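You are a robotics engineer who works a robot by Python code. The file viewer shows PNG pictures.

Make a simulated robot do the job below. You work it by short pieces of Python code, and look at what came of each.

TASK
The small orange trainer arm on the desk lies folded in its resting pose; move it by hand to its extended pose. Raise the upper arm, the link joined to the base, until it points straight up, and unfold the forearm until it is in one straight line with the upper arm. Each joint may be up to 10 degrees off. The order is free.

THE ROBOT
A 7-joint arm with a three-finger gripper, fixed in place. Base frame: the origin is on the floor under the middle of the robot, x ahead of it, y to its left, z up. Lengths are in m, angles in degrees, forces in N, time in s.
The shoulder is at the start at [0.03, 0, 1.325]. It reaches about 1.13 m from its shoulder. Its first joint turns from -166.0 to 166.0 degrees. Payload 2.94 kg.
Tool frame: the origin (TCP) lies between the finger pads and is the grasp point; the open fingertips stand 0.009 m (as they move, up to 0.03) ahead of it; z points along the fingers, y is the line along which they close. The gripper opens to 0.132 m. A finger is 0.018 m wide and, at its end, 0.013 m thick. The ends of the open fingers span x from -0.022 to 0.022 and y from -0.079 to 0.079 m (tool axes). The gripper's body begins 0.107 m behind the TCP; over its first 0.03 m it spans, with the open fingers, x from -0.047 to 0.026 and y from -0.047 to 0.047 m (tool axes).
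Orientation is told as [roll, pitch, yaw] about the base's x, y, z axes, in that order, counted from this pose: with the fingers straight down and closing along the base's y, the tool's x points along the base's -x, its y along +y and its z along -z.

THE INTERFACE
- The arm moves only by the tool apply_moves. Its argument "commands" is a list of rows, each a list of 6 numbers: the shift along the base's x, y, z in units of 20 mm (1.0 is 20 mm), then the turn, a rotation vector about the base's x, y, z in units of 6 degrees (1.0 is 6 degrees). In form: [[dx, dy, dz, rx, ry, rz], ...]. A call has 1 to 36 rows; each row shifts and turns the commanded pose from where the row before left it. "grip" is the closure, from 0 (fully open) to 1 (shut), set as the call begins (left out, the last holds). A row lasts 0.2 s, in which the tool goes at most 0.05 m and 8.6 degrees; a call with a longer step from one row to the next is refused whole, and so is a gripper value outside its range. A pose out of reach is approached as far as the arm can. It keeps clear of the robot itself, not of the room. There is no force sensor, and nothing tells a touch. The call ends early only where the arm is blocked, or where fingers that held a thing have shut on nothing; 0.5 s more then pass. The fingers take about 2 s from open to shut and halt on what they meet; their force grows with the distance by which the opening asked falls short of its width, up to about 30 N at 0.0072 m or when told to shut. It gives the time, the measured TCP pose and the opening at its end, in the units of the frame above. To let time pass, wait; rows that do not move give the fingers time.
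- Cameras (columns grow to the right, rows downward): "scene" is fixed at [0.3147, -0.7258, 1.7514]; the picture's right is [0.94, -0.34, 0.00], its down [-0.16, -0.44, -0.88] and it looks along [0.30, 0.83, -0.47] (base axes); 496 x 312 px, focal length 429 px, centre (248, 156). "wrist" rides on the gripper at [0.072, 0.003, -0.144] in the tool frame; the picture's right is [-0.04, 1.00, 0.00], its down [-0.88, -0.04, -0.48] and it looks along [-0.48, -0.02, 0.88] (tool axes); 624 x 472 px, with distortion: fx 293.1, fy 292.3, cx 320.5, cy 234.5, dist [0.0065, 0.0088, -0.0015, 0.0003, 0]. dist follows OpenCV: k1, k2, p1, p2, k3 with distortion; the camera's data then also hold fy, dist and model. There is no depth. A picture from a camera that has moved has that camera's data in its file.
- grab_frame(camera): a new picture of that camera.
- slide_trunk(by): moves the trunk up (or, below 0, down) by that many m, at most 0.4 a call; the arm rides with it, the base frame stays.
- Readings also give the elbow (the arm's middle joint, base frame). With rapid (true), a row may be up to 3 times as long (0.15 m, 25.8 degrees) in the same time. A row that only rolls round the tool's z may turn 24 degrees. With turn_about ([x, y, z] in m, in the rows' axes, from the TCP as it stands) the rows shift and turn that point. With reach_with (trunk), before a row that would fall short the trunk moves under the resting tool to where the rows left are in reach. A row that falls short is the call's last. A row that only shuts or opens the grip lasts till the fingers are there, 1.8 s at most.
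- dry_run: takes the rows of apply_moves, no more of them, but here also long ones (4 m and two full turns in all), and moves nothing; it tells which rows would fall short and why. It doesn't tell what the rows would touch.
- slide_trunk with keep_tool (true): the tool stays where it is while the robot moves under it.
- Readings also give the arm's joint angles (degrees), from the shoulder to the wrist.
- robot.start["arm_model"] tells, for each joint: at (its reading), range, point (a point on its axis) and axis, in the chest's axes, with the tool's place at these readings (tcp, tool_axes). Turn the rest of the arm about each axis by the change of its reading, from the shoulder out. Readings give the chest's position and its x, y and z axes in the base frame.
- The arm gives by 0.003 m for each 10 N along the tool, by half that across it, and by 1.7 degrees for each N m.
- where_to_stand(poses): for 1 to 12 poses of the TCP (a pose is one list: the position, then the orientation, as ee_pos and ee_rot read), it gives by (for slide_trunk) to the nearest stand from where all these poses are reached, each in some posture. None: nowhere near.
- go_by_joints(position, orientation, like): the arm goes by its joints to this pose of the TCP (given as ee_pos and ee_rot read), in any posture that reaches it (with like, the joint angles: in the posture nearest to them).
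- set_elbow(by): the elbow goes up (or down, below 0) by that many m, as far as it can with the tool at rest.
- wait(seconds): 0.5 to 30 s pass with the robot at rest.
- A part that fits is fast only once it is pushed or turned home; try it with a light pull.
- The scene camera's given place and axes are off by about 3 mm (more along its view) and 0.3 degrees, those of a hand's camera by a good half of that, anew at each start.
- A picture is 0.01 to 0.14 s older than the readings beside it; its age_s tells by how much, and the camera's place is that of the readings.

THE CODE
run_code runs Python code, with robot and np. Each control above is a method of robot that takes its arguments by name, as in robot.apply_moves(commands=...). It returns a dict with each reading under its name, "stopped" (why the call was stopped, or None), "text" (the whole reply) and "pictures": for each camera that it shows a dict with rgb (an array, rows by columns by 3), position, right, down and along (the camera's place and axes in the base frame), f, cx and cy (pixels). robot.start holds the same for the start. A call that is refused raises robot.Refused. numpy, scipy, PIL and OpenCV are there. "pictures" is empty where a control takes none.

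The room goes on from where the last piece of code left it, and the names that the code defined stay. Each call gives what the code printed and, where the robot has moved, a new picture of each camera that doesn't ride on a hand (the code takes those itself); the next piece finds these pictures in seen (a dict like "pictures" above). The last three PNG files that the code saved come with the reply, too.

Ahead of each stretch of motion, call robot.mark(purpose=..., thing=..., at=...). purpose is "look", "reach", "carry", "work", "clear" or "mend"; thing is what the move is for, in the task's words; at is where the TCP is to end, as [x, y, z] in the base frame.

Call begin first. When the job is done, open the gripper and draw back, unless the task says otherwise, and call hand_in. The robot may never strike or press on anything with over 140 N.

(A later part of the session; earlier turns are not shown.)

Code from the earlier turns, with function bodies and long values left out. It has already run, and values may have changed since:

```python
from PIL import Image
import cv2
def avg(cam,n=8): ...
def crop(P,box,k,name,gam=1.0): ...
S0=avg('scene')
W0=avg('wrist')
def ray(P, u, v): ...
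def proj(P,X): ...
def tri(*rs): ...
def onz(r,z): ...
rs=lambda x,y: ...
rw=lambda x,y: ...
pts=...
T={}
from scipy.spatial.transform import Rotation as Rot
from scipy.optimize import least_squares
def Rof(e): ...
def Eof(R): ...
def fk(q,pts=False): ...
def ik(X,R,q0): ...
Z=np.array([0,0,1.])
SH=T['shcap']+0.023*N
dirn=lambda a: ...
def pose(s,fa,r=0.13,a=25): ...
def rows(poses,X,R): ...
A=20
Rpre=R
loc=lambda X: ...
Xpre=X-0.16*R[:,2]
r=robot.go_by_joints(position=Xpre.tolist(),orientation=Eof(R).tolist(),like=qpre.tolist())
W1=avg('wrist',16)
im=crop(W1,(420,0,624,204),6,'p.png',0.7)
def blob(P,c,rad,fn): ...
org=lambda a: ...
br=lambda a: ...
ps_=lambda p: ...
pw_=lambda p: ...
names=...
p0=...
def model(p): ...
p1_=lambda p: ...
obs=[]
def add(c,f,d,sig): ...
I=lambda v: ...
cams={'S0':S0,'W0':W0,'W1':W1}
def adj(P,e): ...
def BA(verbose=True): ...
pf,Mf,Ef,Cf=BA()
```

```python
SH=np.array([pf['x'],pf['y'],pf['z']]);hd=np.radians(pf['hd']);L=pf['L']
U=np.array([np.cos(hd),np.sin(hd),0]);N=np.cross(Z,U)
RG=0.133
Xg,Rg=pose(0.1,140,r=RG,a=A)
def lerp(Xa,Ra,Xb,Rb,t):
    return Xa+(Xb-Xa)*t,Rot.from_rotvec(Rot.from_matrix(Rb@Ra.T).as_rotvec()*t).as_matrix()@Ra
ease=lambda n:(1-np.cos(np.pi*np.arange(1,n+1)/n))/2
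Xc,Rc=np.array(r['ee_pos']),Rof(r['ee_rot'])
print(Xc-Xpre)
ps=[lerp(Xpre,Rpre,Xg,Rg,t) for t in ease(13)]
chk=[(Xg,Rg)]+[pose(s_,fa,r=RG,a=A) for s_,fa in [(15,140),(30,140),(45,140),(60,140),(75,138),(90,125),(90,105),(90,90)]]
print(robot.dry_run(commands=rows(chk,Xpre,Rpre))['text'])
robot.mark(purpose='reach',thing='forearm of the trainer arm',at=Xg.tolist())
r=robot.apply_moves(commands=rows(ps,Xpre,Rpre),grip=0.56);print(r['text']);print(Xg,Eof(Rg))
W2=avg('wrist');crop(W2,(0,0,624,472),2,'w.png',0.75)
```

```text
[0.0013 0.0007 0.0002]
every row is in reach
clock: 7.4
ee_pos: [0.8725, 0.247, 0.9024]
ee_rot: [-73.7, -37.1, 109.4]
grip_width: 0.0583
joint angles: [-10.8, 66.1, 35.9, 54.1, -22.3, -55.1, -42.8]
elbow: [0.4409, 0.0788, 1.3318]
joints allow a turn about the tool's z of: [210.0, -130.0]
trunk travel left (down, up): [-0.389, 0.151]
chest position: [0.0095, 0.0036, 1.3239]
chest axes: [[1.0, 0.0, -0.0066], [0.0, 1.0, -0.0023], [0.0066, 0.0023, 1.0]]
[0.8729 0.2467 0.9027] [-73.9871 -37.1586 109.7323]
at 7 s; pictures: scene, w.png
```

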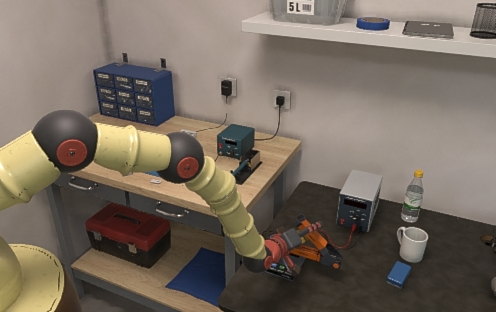

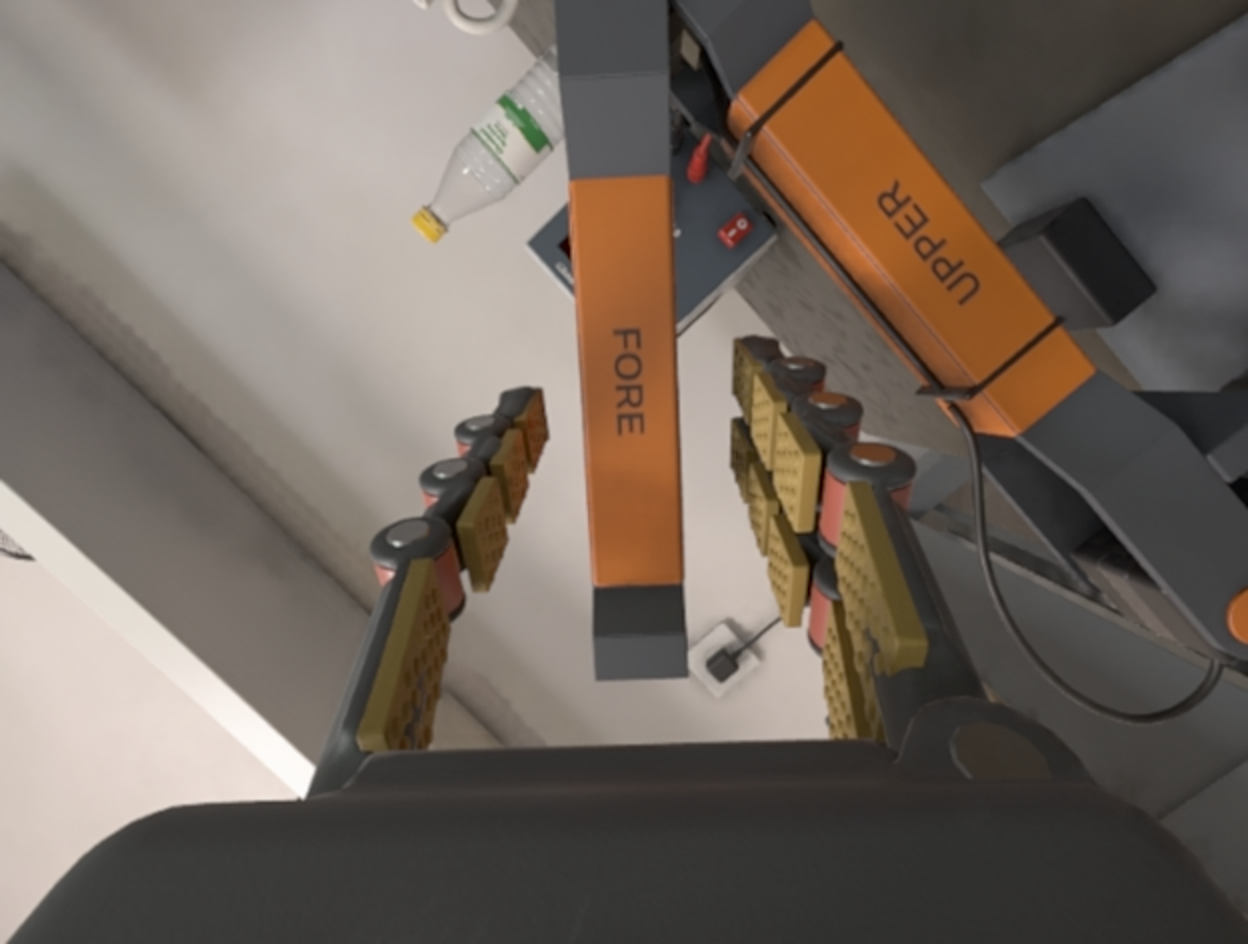

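```python
cams['W2']=W2
add('W2',lambda v:I(v)/2,dict(Fbnt=(572,180),Fbnl=(669,176),Ftnt=(594,587),Ftnl=(682,584),Uenl=(815,19),Usnl=(1096,370),Uent=(738,96),Usnt=(1016,434),BR=(981,186),psw=(735,230),psuR=(526,244),bot=(429,225),plug=(721,665)),0.7)
add('W2',lambda v:I(v)/2,dict(shcap=(1256,616)),1.2)
pf,Mf,Ef,Cf=BA()
```

```text
cost 27.699712834984545
{'x': (0.7814, 0.0013), 'y': (0.3371, 0.0018), 'z': (0.8174, 0.0019), 'hd': (-44.8619, 0.2144), 'L': (0.2309, 0.001), 'wc': (0.0225, 0.0008), 's': (-0.0151, 0.1654), 'fa': (139.8696, 0.1764), 'r0': (0.067, 0.0006), 'r1': (0.1676, 0.0008), 'hf': (0.0115, 0.0002), 'wf': (0.014, 0.0008), 'u0': (0.0682, 0.0007), 'u1': (0.1745, 0.0008), 'hu': (0.0116, 0.0002), 'wu': (0.0141, 0.0008), 'pu0': (-0.0494, 0.0009), 'pu1': (0.1101, 0.0008), 'pn0': (-0.0738, 0.0012), 'pn1': (0.0744, 0.0016), 'pz': (-0.0707, 0.0009), 'bu': (0.0343, 0.0007), 'bd': (0.0282, 0.0003), 'bn': (-0.0517, 0.0009), 'bz': (-0.0491, 0.0007), 'wc2': (0.0228, 0.0009)}
[[-0.0001 -0.0014  0.0008  0.1361  0.082  -0.1707]
 [ 0.      0.0001  0.     -0.0334  0.0173 -0.01  ]
 [-0.     -0.0002 -0.0002  0.0053 -0.0279  0.0448]
 [ 0.0001  0.0001  0.0001  0.0078  0.0111 -0.0095]
 [ 0.0011  0.0008 -0.0011 -0.0652  0.0024  0.0802]]
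W0 Usnl [ 1.1798 -0.1964]
W0 Usft [-1.3848  0.6623]
W0 FR [ 0.2389 -1.0398]
W1 Usft [-1.7112 -0.6375]
at 7 s; pictures: none, as the robot has not moved
```

```python
robot.mark(purpose='reach',thing='forearm of the trainer arm',at=Xg.tolist())
r=robot.apply_moves(commands=[[0]*6],grip=1.0);print(r['text'])
W3=avg('wrist');crop(W3,(0,0,624,472),2,'w.png',0.75)
```

```text
clock: 8.9
ee_pos: [0.8742, 0.2471, 0.9037]
ee_rot: [-73.9, -37.3, 109.2]
grip_width: 0.0247
joint angles: [-10.9, 66.2, 35.8, 54.0, -22.2, -55.0, -42.6]
elbow: [0.4409, 0.0788, 1.3318]
joints allow a turn about the tool's z of: [210.0, -130.0]
trunk travel left (down, up): [-0.389, 0.151]
chest position: [0.0096, 0.0031, 1.3239]
chest axes: [[1.0, -0.0001, -0.0067], [0.0001, 1.0, -0.0019], [0.0067, 0.0019, 1.0]]
at 9 s; pictures: scene, w.png
```

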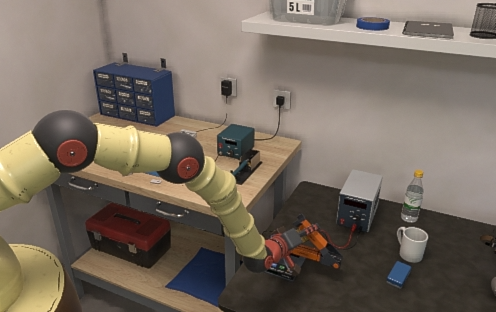

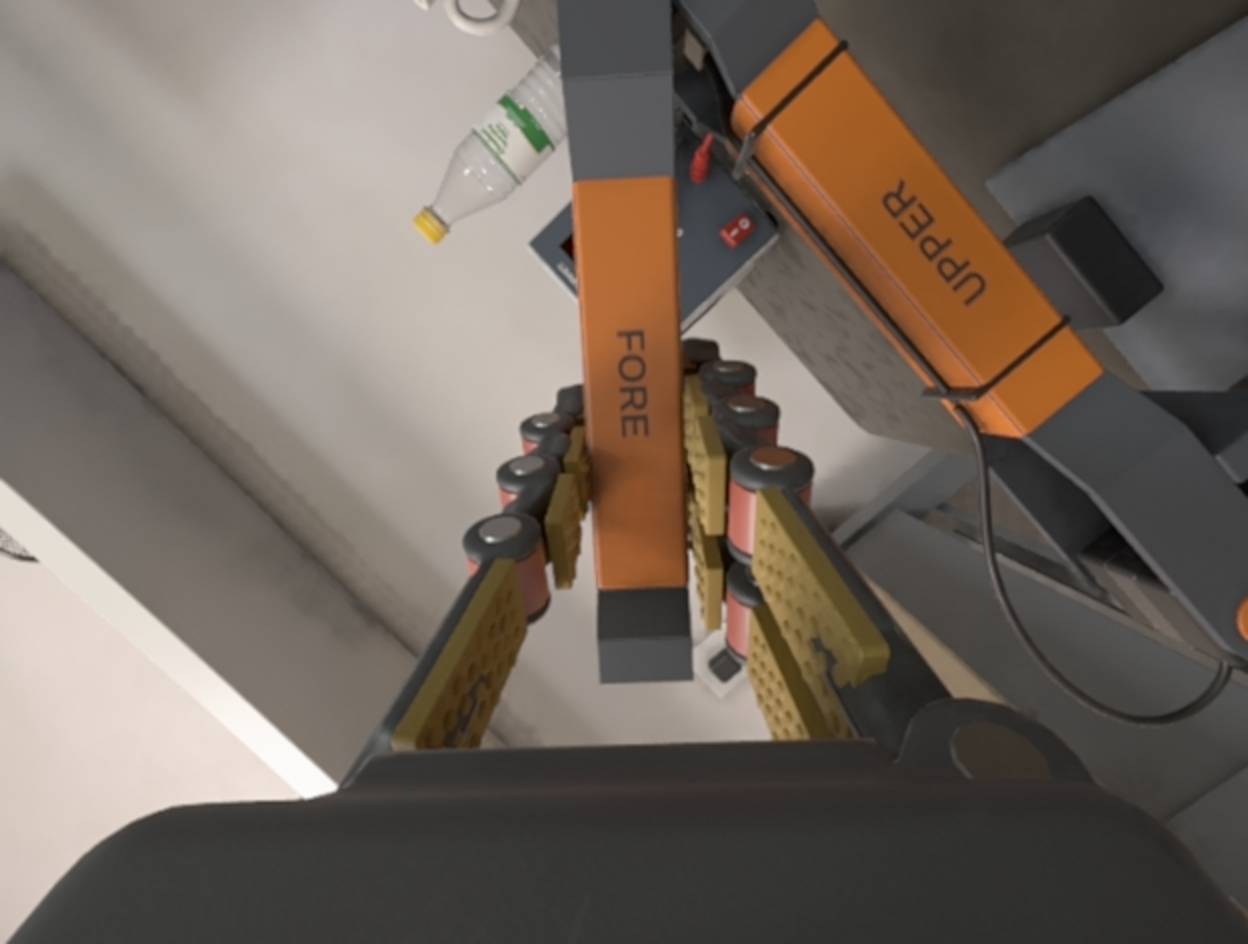

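```python
L=0.2305;SH=SH+Xg-pose(0,140,r=RG,a=A)[0];print(SH)
P_=lambda s,fa:pose(s,fa,r=RG,a=A)
ps=[P_(25*t,140) for t in ease(11)]
robot.mark(purpose='work',thing='upper arm of the trainer arm, raised by its forearm',at=ps[-1][0].tolist())
r=robot.apply_moves(commands=rows(ps,Xg,Rg));cur=ps[-1];print(r['text']);print(cur[0],Eof(cur[1]))
def overlay(P,e,s,fa,k,name,box=None):
    Q=adj(P,e);p=dict(pf);p['s']=s;p['fa']=fa;M=model(p)
    box=box or (0,0,P['rgb'].shape[1],P['rgb'].shape[0])
    im=np.array(crop(P,box,k,name,0.7))
    for kk,v in M.items():
        if (v-Q['position'])@Q['along']<0.03: continue
        uv=(proj(Q,v)[0]-box[:2])*k
        if np.abs(uv).max()<5000: cv2.circle(im,(int(uv[0]),int(uv[1])),3,(0,255,255),-1)
    Image.fromarray(im).save(name)
W4=avg('wrist');overlay(W4,Ef[-1],25,140,2,'w.png')
S4=avg('scene');overlay(S4,Ef[0],25,140,7,'sc.png',(225,160,375,300))
```

```text
[0.7818 0.3374 0.8172]
clock: 11.5
ee_pos: [0.8587, 0.262, 1.0]
ee_rot: [-73.9, -37.1, 109.6]
grip_width: 0.0247
joint angles: [-12.5, 51.2, 39.2, 64.9, -20.7, -54.2, -43.2]
elbow: [0.4184, 0.0854, 1.4193]
joints allow a turn about the tool's z of: [210.0, -130.0]
trunk travel left (down, up): [-0.389, 0.151]
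chest position: [0.0095, 0.0036, 1.3239]
chest axes: [[1.0, -0.0001, -0.0066], [0.0001, 1.0, -0.0023], [0.0066, 0.0023, 1.0]]
[0.8576 0.2619 1.0001] [-73.9871 -37.1586 109.7323]
at 11 s; pictures: scene, w.png, sc.png
```

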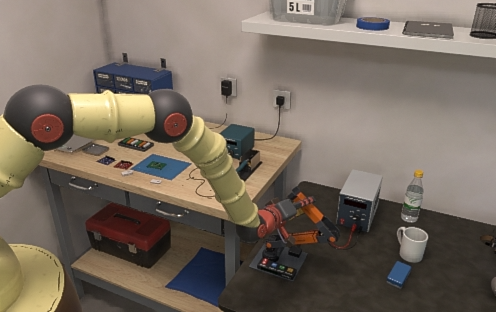

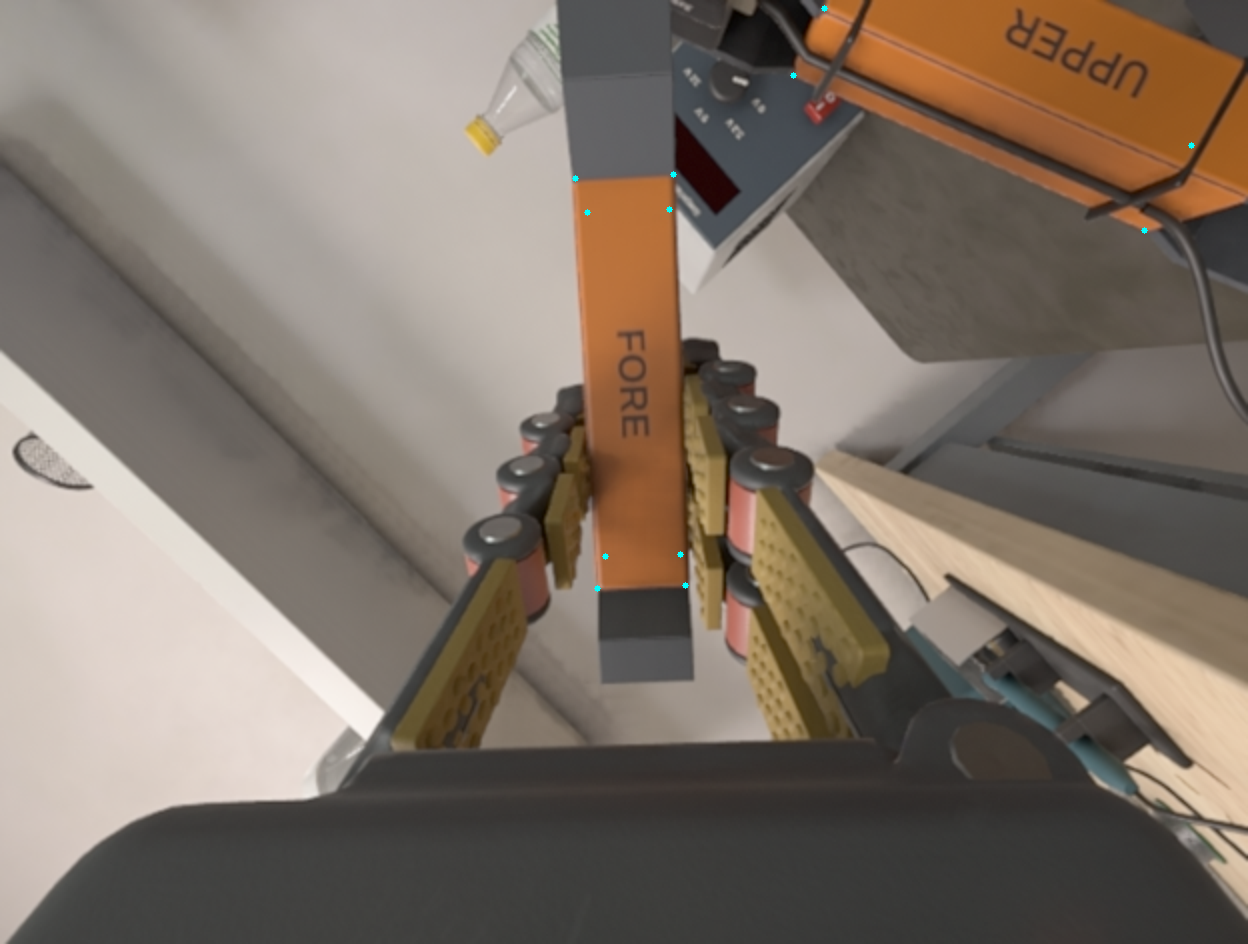

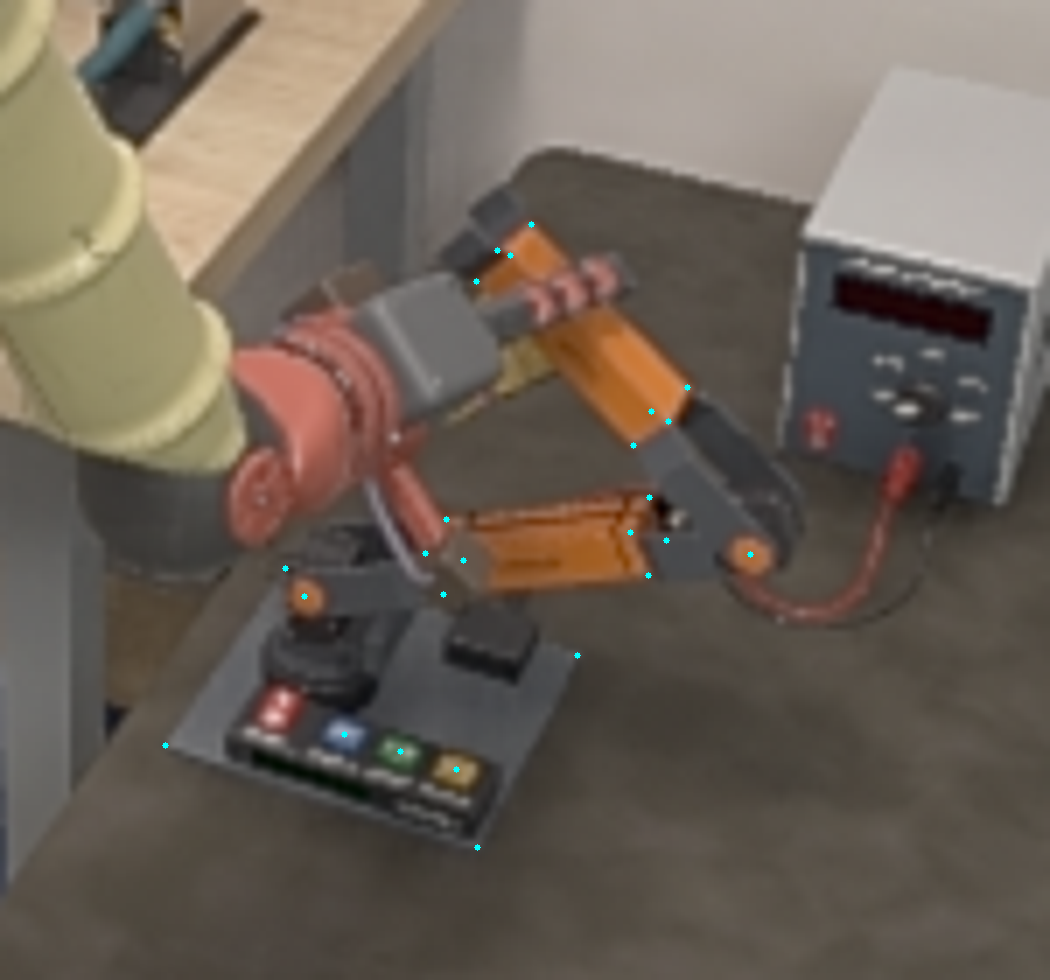

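```python
o1,d1=ray(Cf['W1'],0,148);_,d2=ray(Cf['W1'],235,374);nn=np.cross(d1,d2)
o,d=ray(Cf['S0'],242,32.3);sh=o+d*((o1-o)@nn)/(d@nn);print('shelf front corner u,n,z',loc(sh))
assert loc(sh)[1]>0.1
sm=lambda t:(1-np.cos(np.pi*np.clip(t,0,1)))/2
ts=np.arange(1,31)/30
ps=[P_(25+65*sm(t/0.8),140-50*sm((t-0.25)/0.75)) for t in ts]
cm=rows(ps,*cur);dr=robot.dry_run(commands=cm);print(dr['text'])
assert 'every row' in dr['text']
robot.mark(purpose='work',thing='upper arm and forearm of the trainer arm',at=ps[-1][0].tolist())
r=robot.apply_moves(commands=cm);cur=ps[-1];print(r['text']);print(cur[0],Eof(cur[1]))
W5=avg('wrist');overlay(W5,Ef[-1],90,90,2,'w.png')
S5=avg('scene');overlay(S5,Ef[0],90,90,6,'sc.png',(205,105,355,300))
```

```text
shelf front corner u,n,z [-0.3001  0.3952  1.4151]
every row is in reach
clock: 17.7
ee_pos: [0.7828, 0.3385, 1.1811]
ee_rot: [-0.8, -69.9, 46.2]
grip_width: 0.0247
joint angles: [-15.3, 29.1, 31.0, 85.9, -44.2, -42.6, 24.1]
elbow: [0.3394, 0.0834, 1.5971]
joints allow a turn about the tool's z of: [150.0, -220.0]
trunk travel left (down, up): [-0.389, 0.151]
chest position: [0.0074, 0.0038, 1.3253]
chest axes: [[1.0, 0.0001, -0.0059], [-0.0001, 1.0, -0.0027], [0.0059, 0.0027, 1.0]]
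[0.7818 0.3374 1.1807] [  0.    -70.     45.146]
at 18 s; pictures: scene, w.png, sc.png
```

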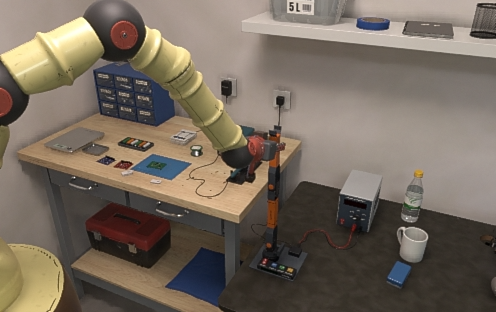

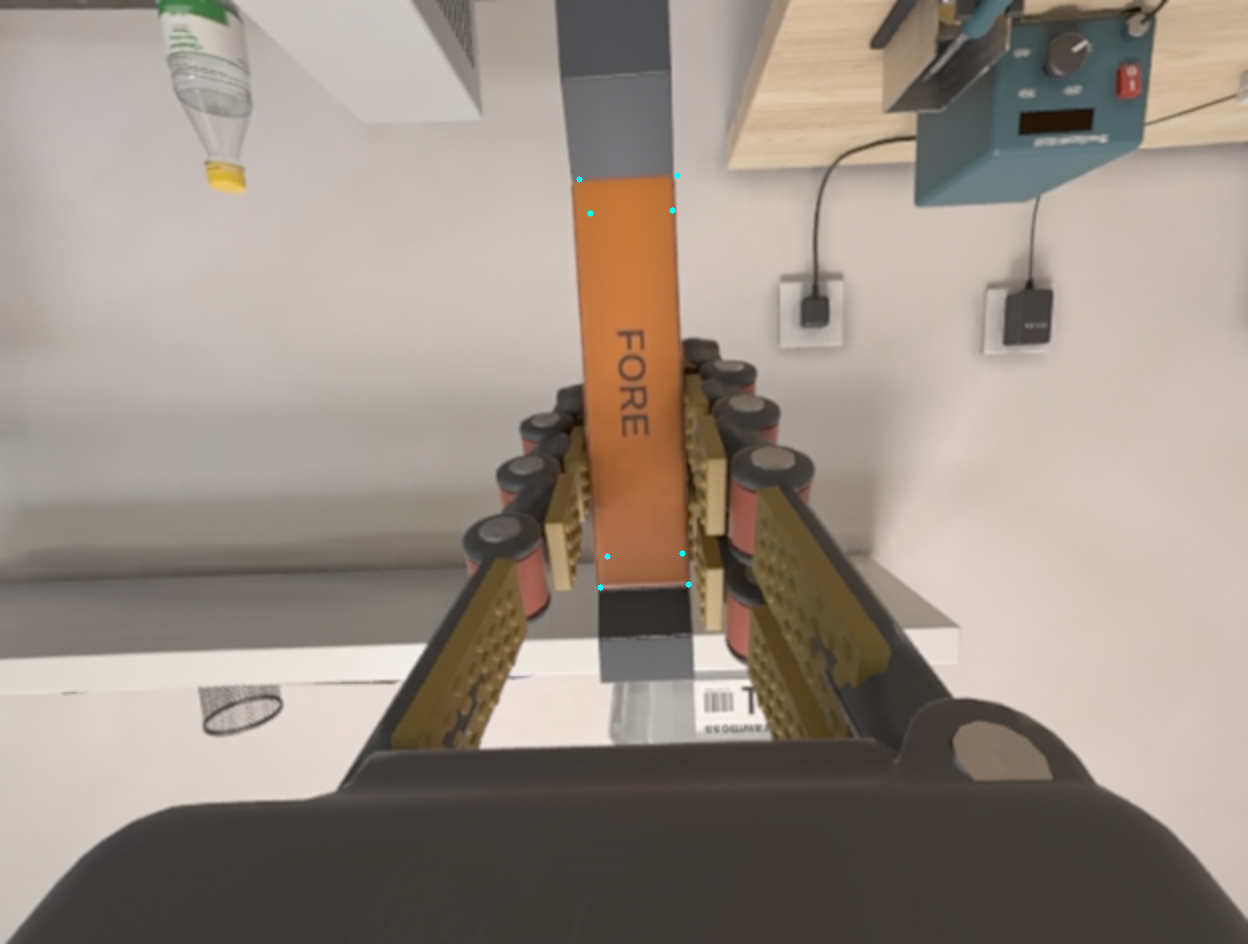

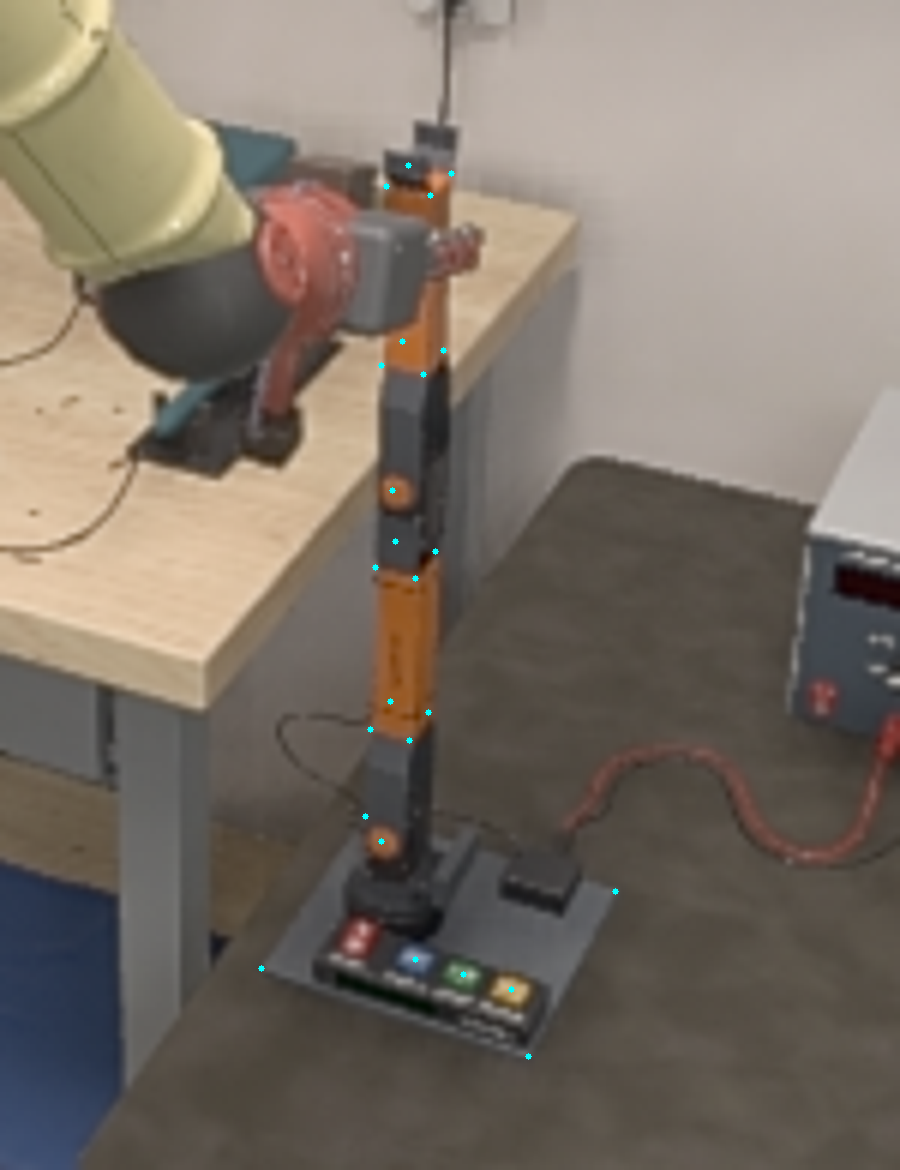

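```python
Xb=cur[0]-0.16*cur[1][:,2]
ps=[cur]*4+[lerp(*cur,Xb,cur[1],t) for t in ease(9)]
cm=rows(ps,*cur);dr=robot.dry_run(commands=cm);print(dr['text'])
assert 'every row' in dr['text']
robot.mark(purpose='clear',thing='forearm of the trainer arm',at=Xb.tolist())
r=robot.apply_moves(commands=cm,grip=0.0);cur=ps[-1];print(r['text'])
robot.wait(seconds=2)
W6=avg('wrist');overlay(W6,Ef[-1],90,90,2,'w.png')
S6=avg('scene');overlay(S6,Ef[0],90,90,6,'sc.png',(205,105,355,300))
def onn(P,uv,n):
    o,d=ray(P,*uv);return loc(o+d*((SH+n*N-o)@N)/(d@N))
Q=adj(S6,Ef[0])
a=onn(Q,blob(S6,(268.8,245.4),5,org),-pf['wc']);b=onn(Q,blob(S6,(271.3,187),3.6,org),-pf['wc'])
print(a,b,'upper arm angle',np.degrees(np.arctan2(b[2]-a[2],b[0]-a[0])))
Q=adj(W6,Ef[-1]);w=org(W6['rgb']);pp=[]
for v in range(100,180,5):
    m=np.where(w[v,280:360]>80)[0];pp.append(onn(Q,(280.5+m.mean(),v+.5),-pf['wf']))
pp=np.array(pp);print('forearm angle',90-np.degrees(np.arctan(np.polyfit(pp[:,2],pp[:,0],1)[0])))
Image.fromarray(np.clip(np.abs(S6['rgb']-S0['rgb'])*4,0,255).astype(np.uint8)).resize((992,624)).save('d.png')
```

```text
every row is in reach
clock: 22.5
ee_pos: [0.6766, 0.2316, 1.2362]
ee_rot: [0.0, -69.9, 45.3]
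grip_width: 0.1317
joint angles: [-6.2, 10.7, 34.6, 105.9, -51.2, -49.3, 23.4]
elbow: [0.2592, 0.0223, 1.6719]
joints allow a turn about the tool's z of: [150.0, -220.0]
trunk travel left (down, up): [-0.389, 0.151]
chest position: [0.0058, 0.0022, 1.3251]
chest axes: [[1.0, 0.0, -0.0045], [0.0, 1.0, -0.0016], [0.0045, 0.0016, 1.0]]
[ 0.0007 -0.0225  0.8167] [ 0.0012 -0.0225  1.0474] upper arm angle 89.86951109645702
forearm angle 90.71960087566805
at 25 s; pictures: scene, w.png, sc.png, d.png
```

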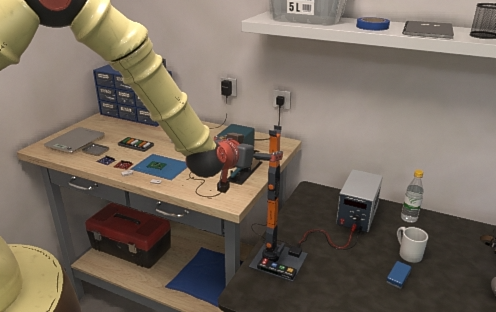

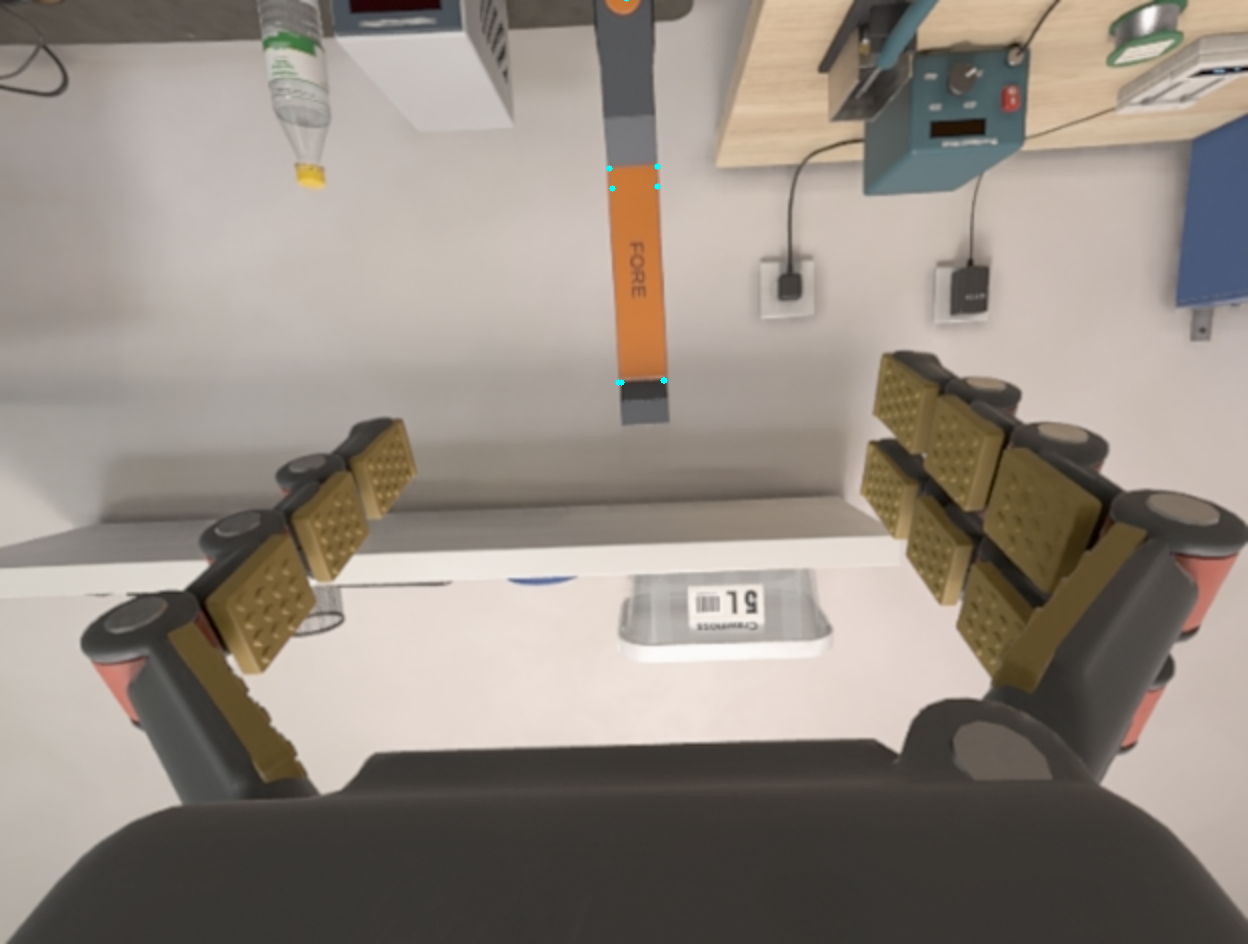

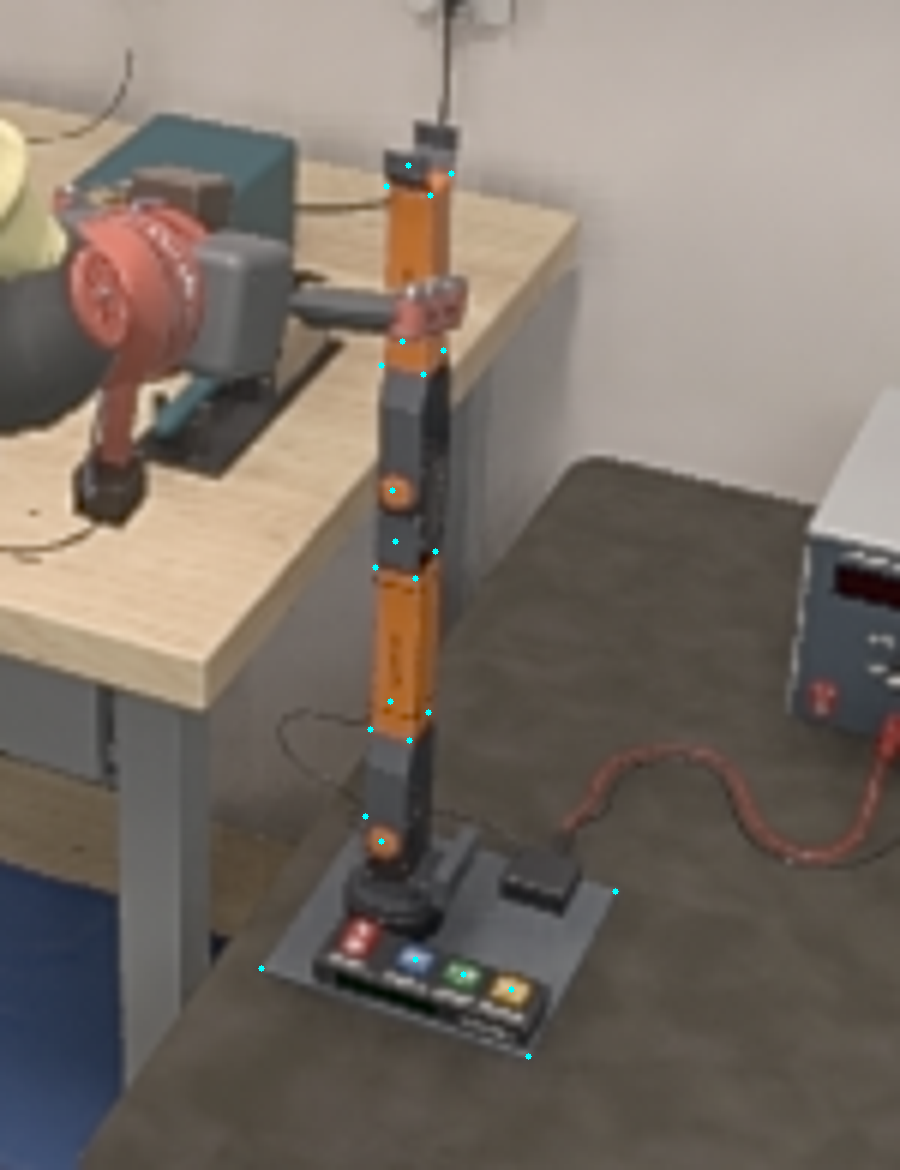

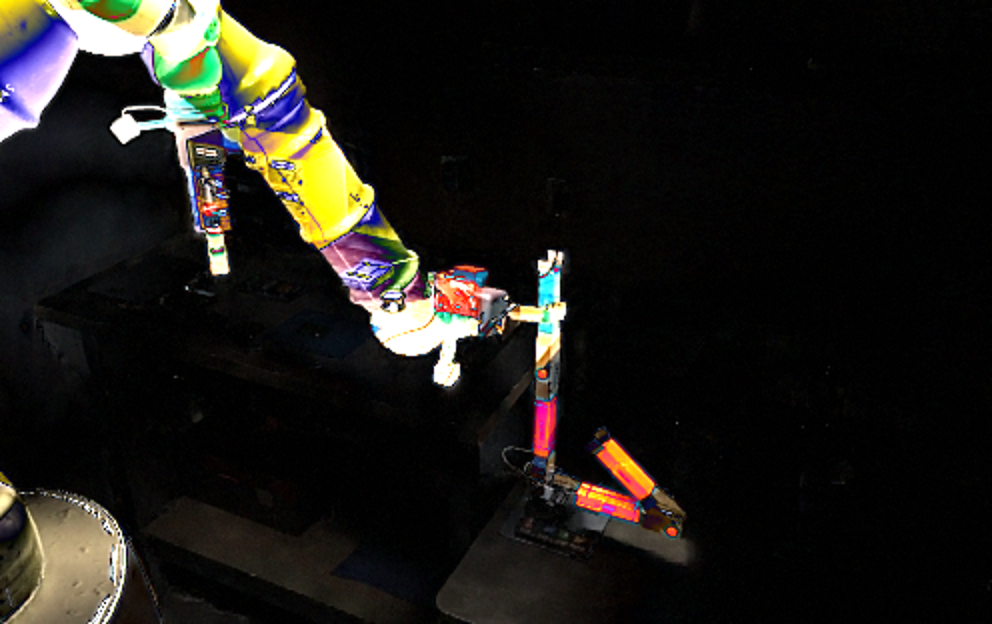

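Request:
hand_in()

```text
Handed in.
```

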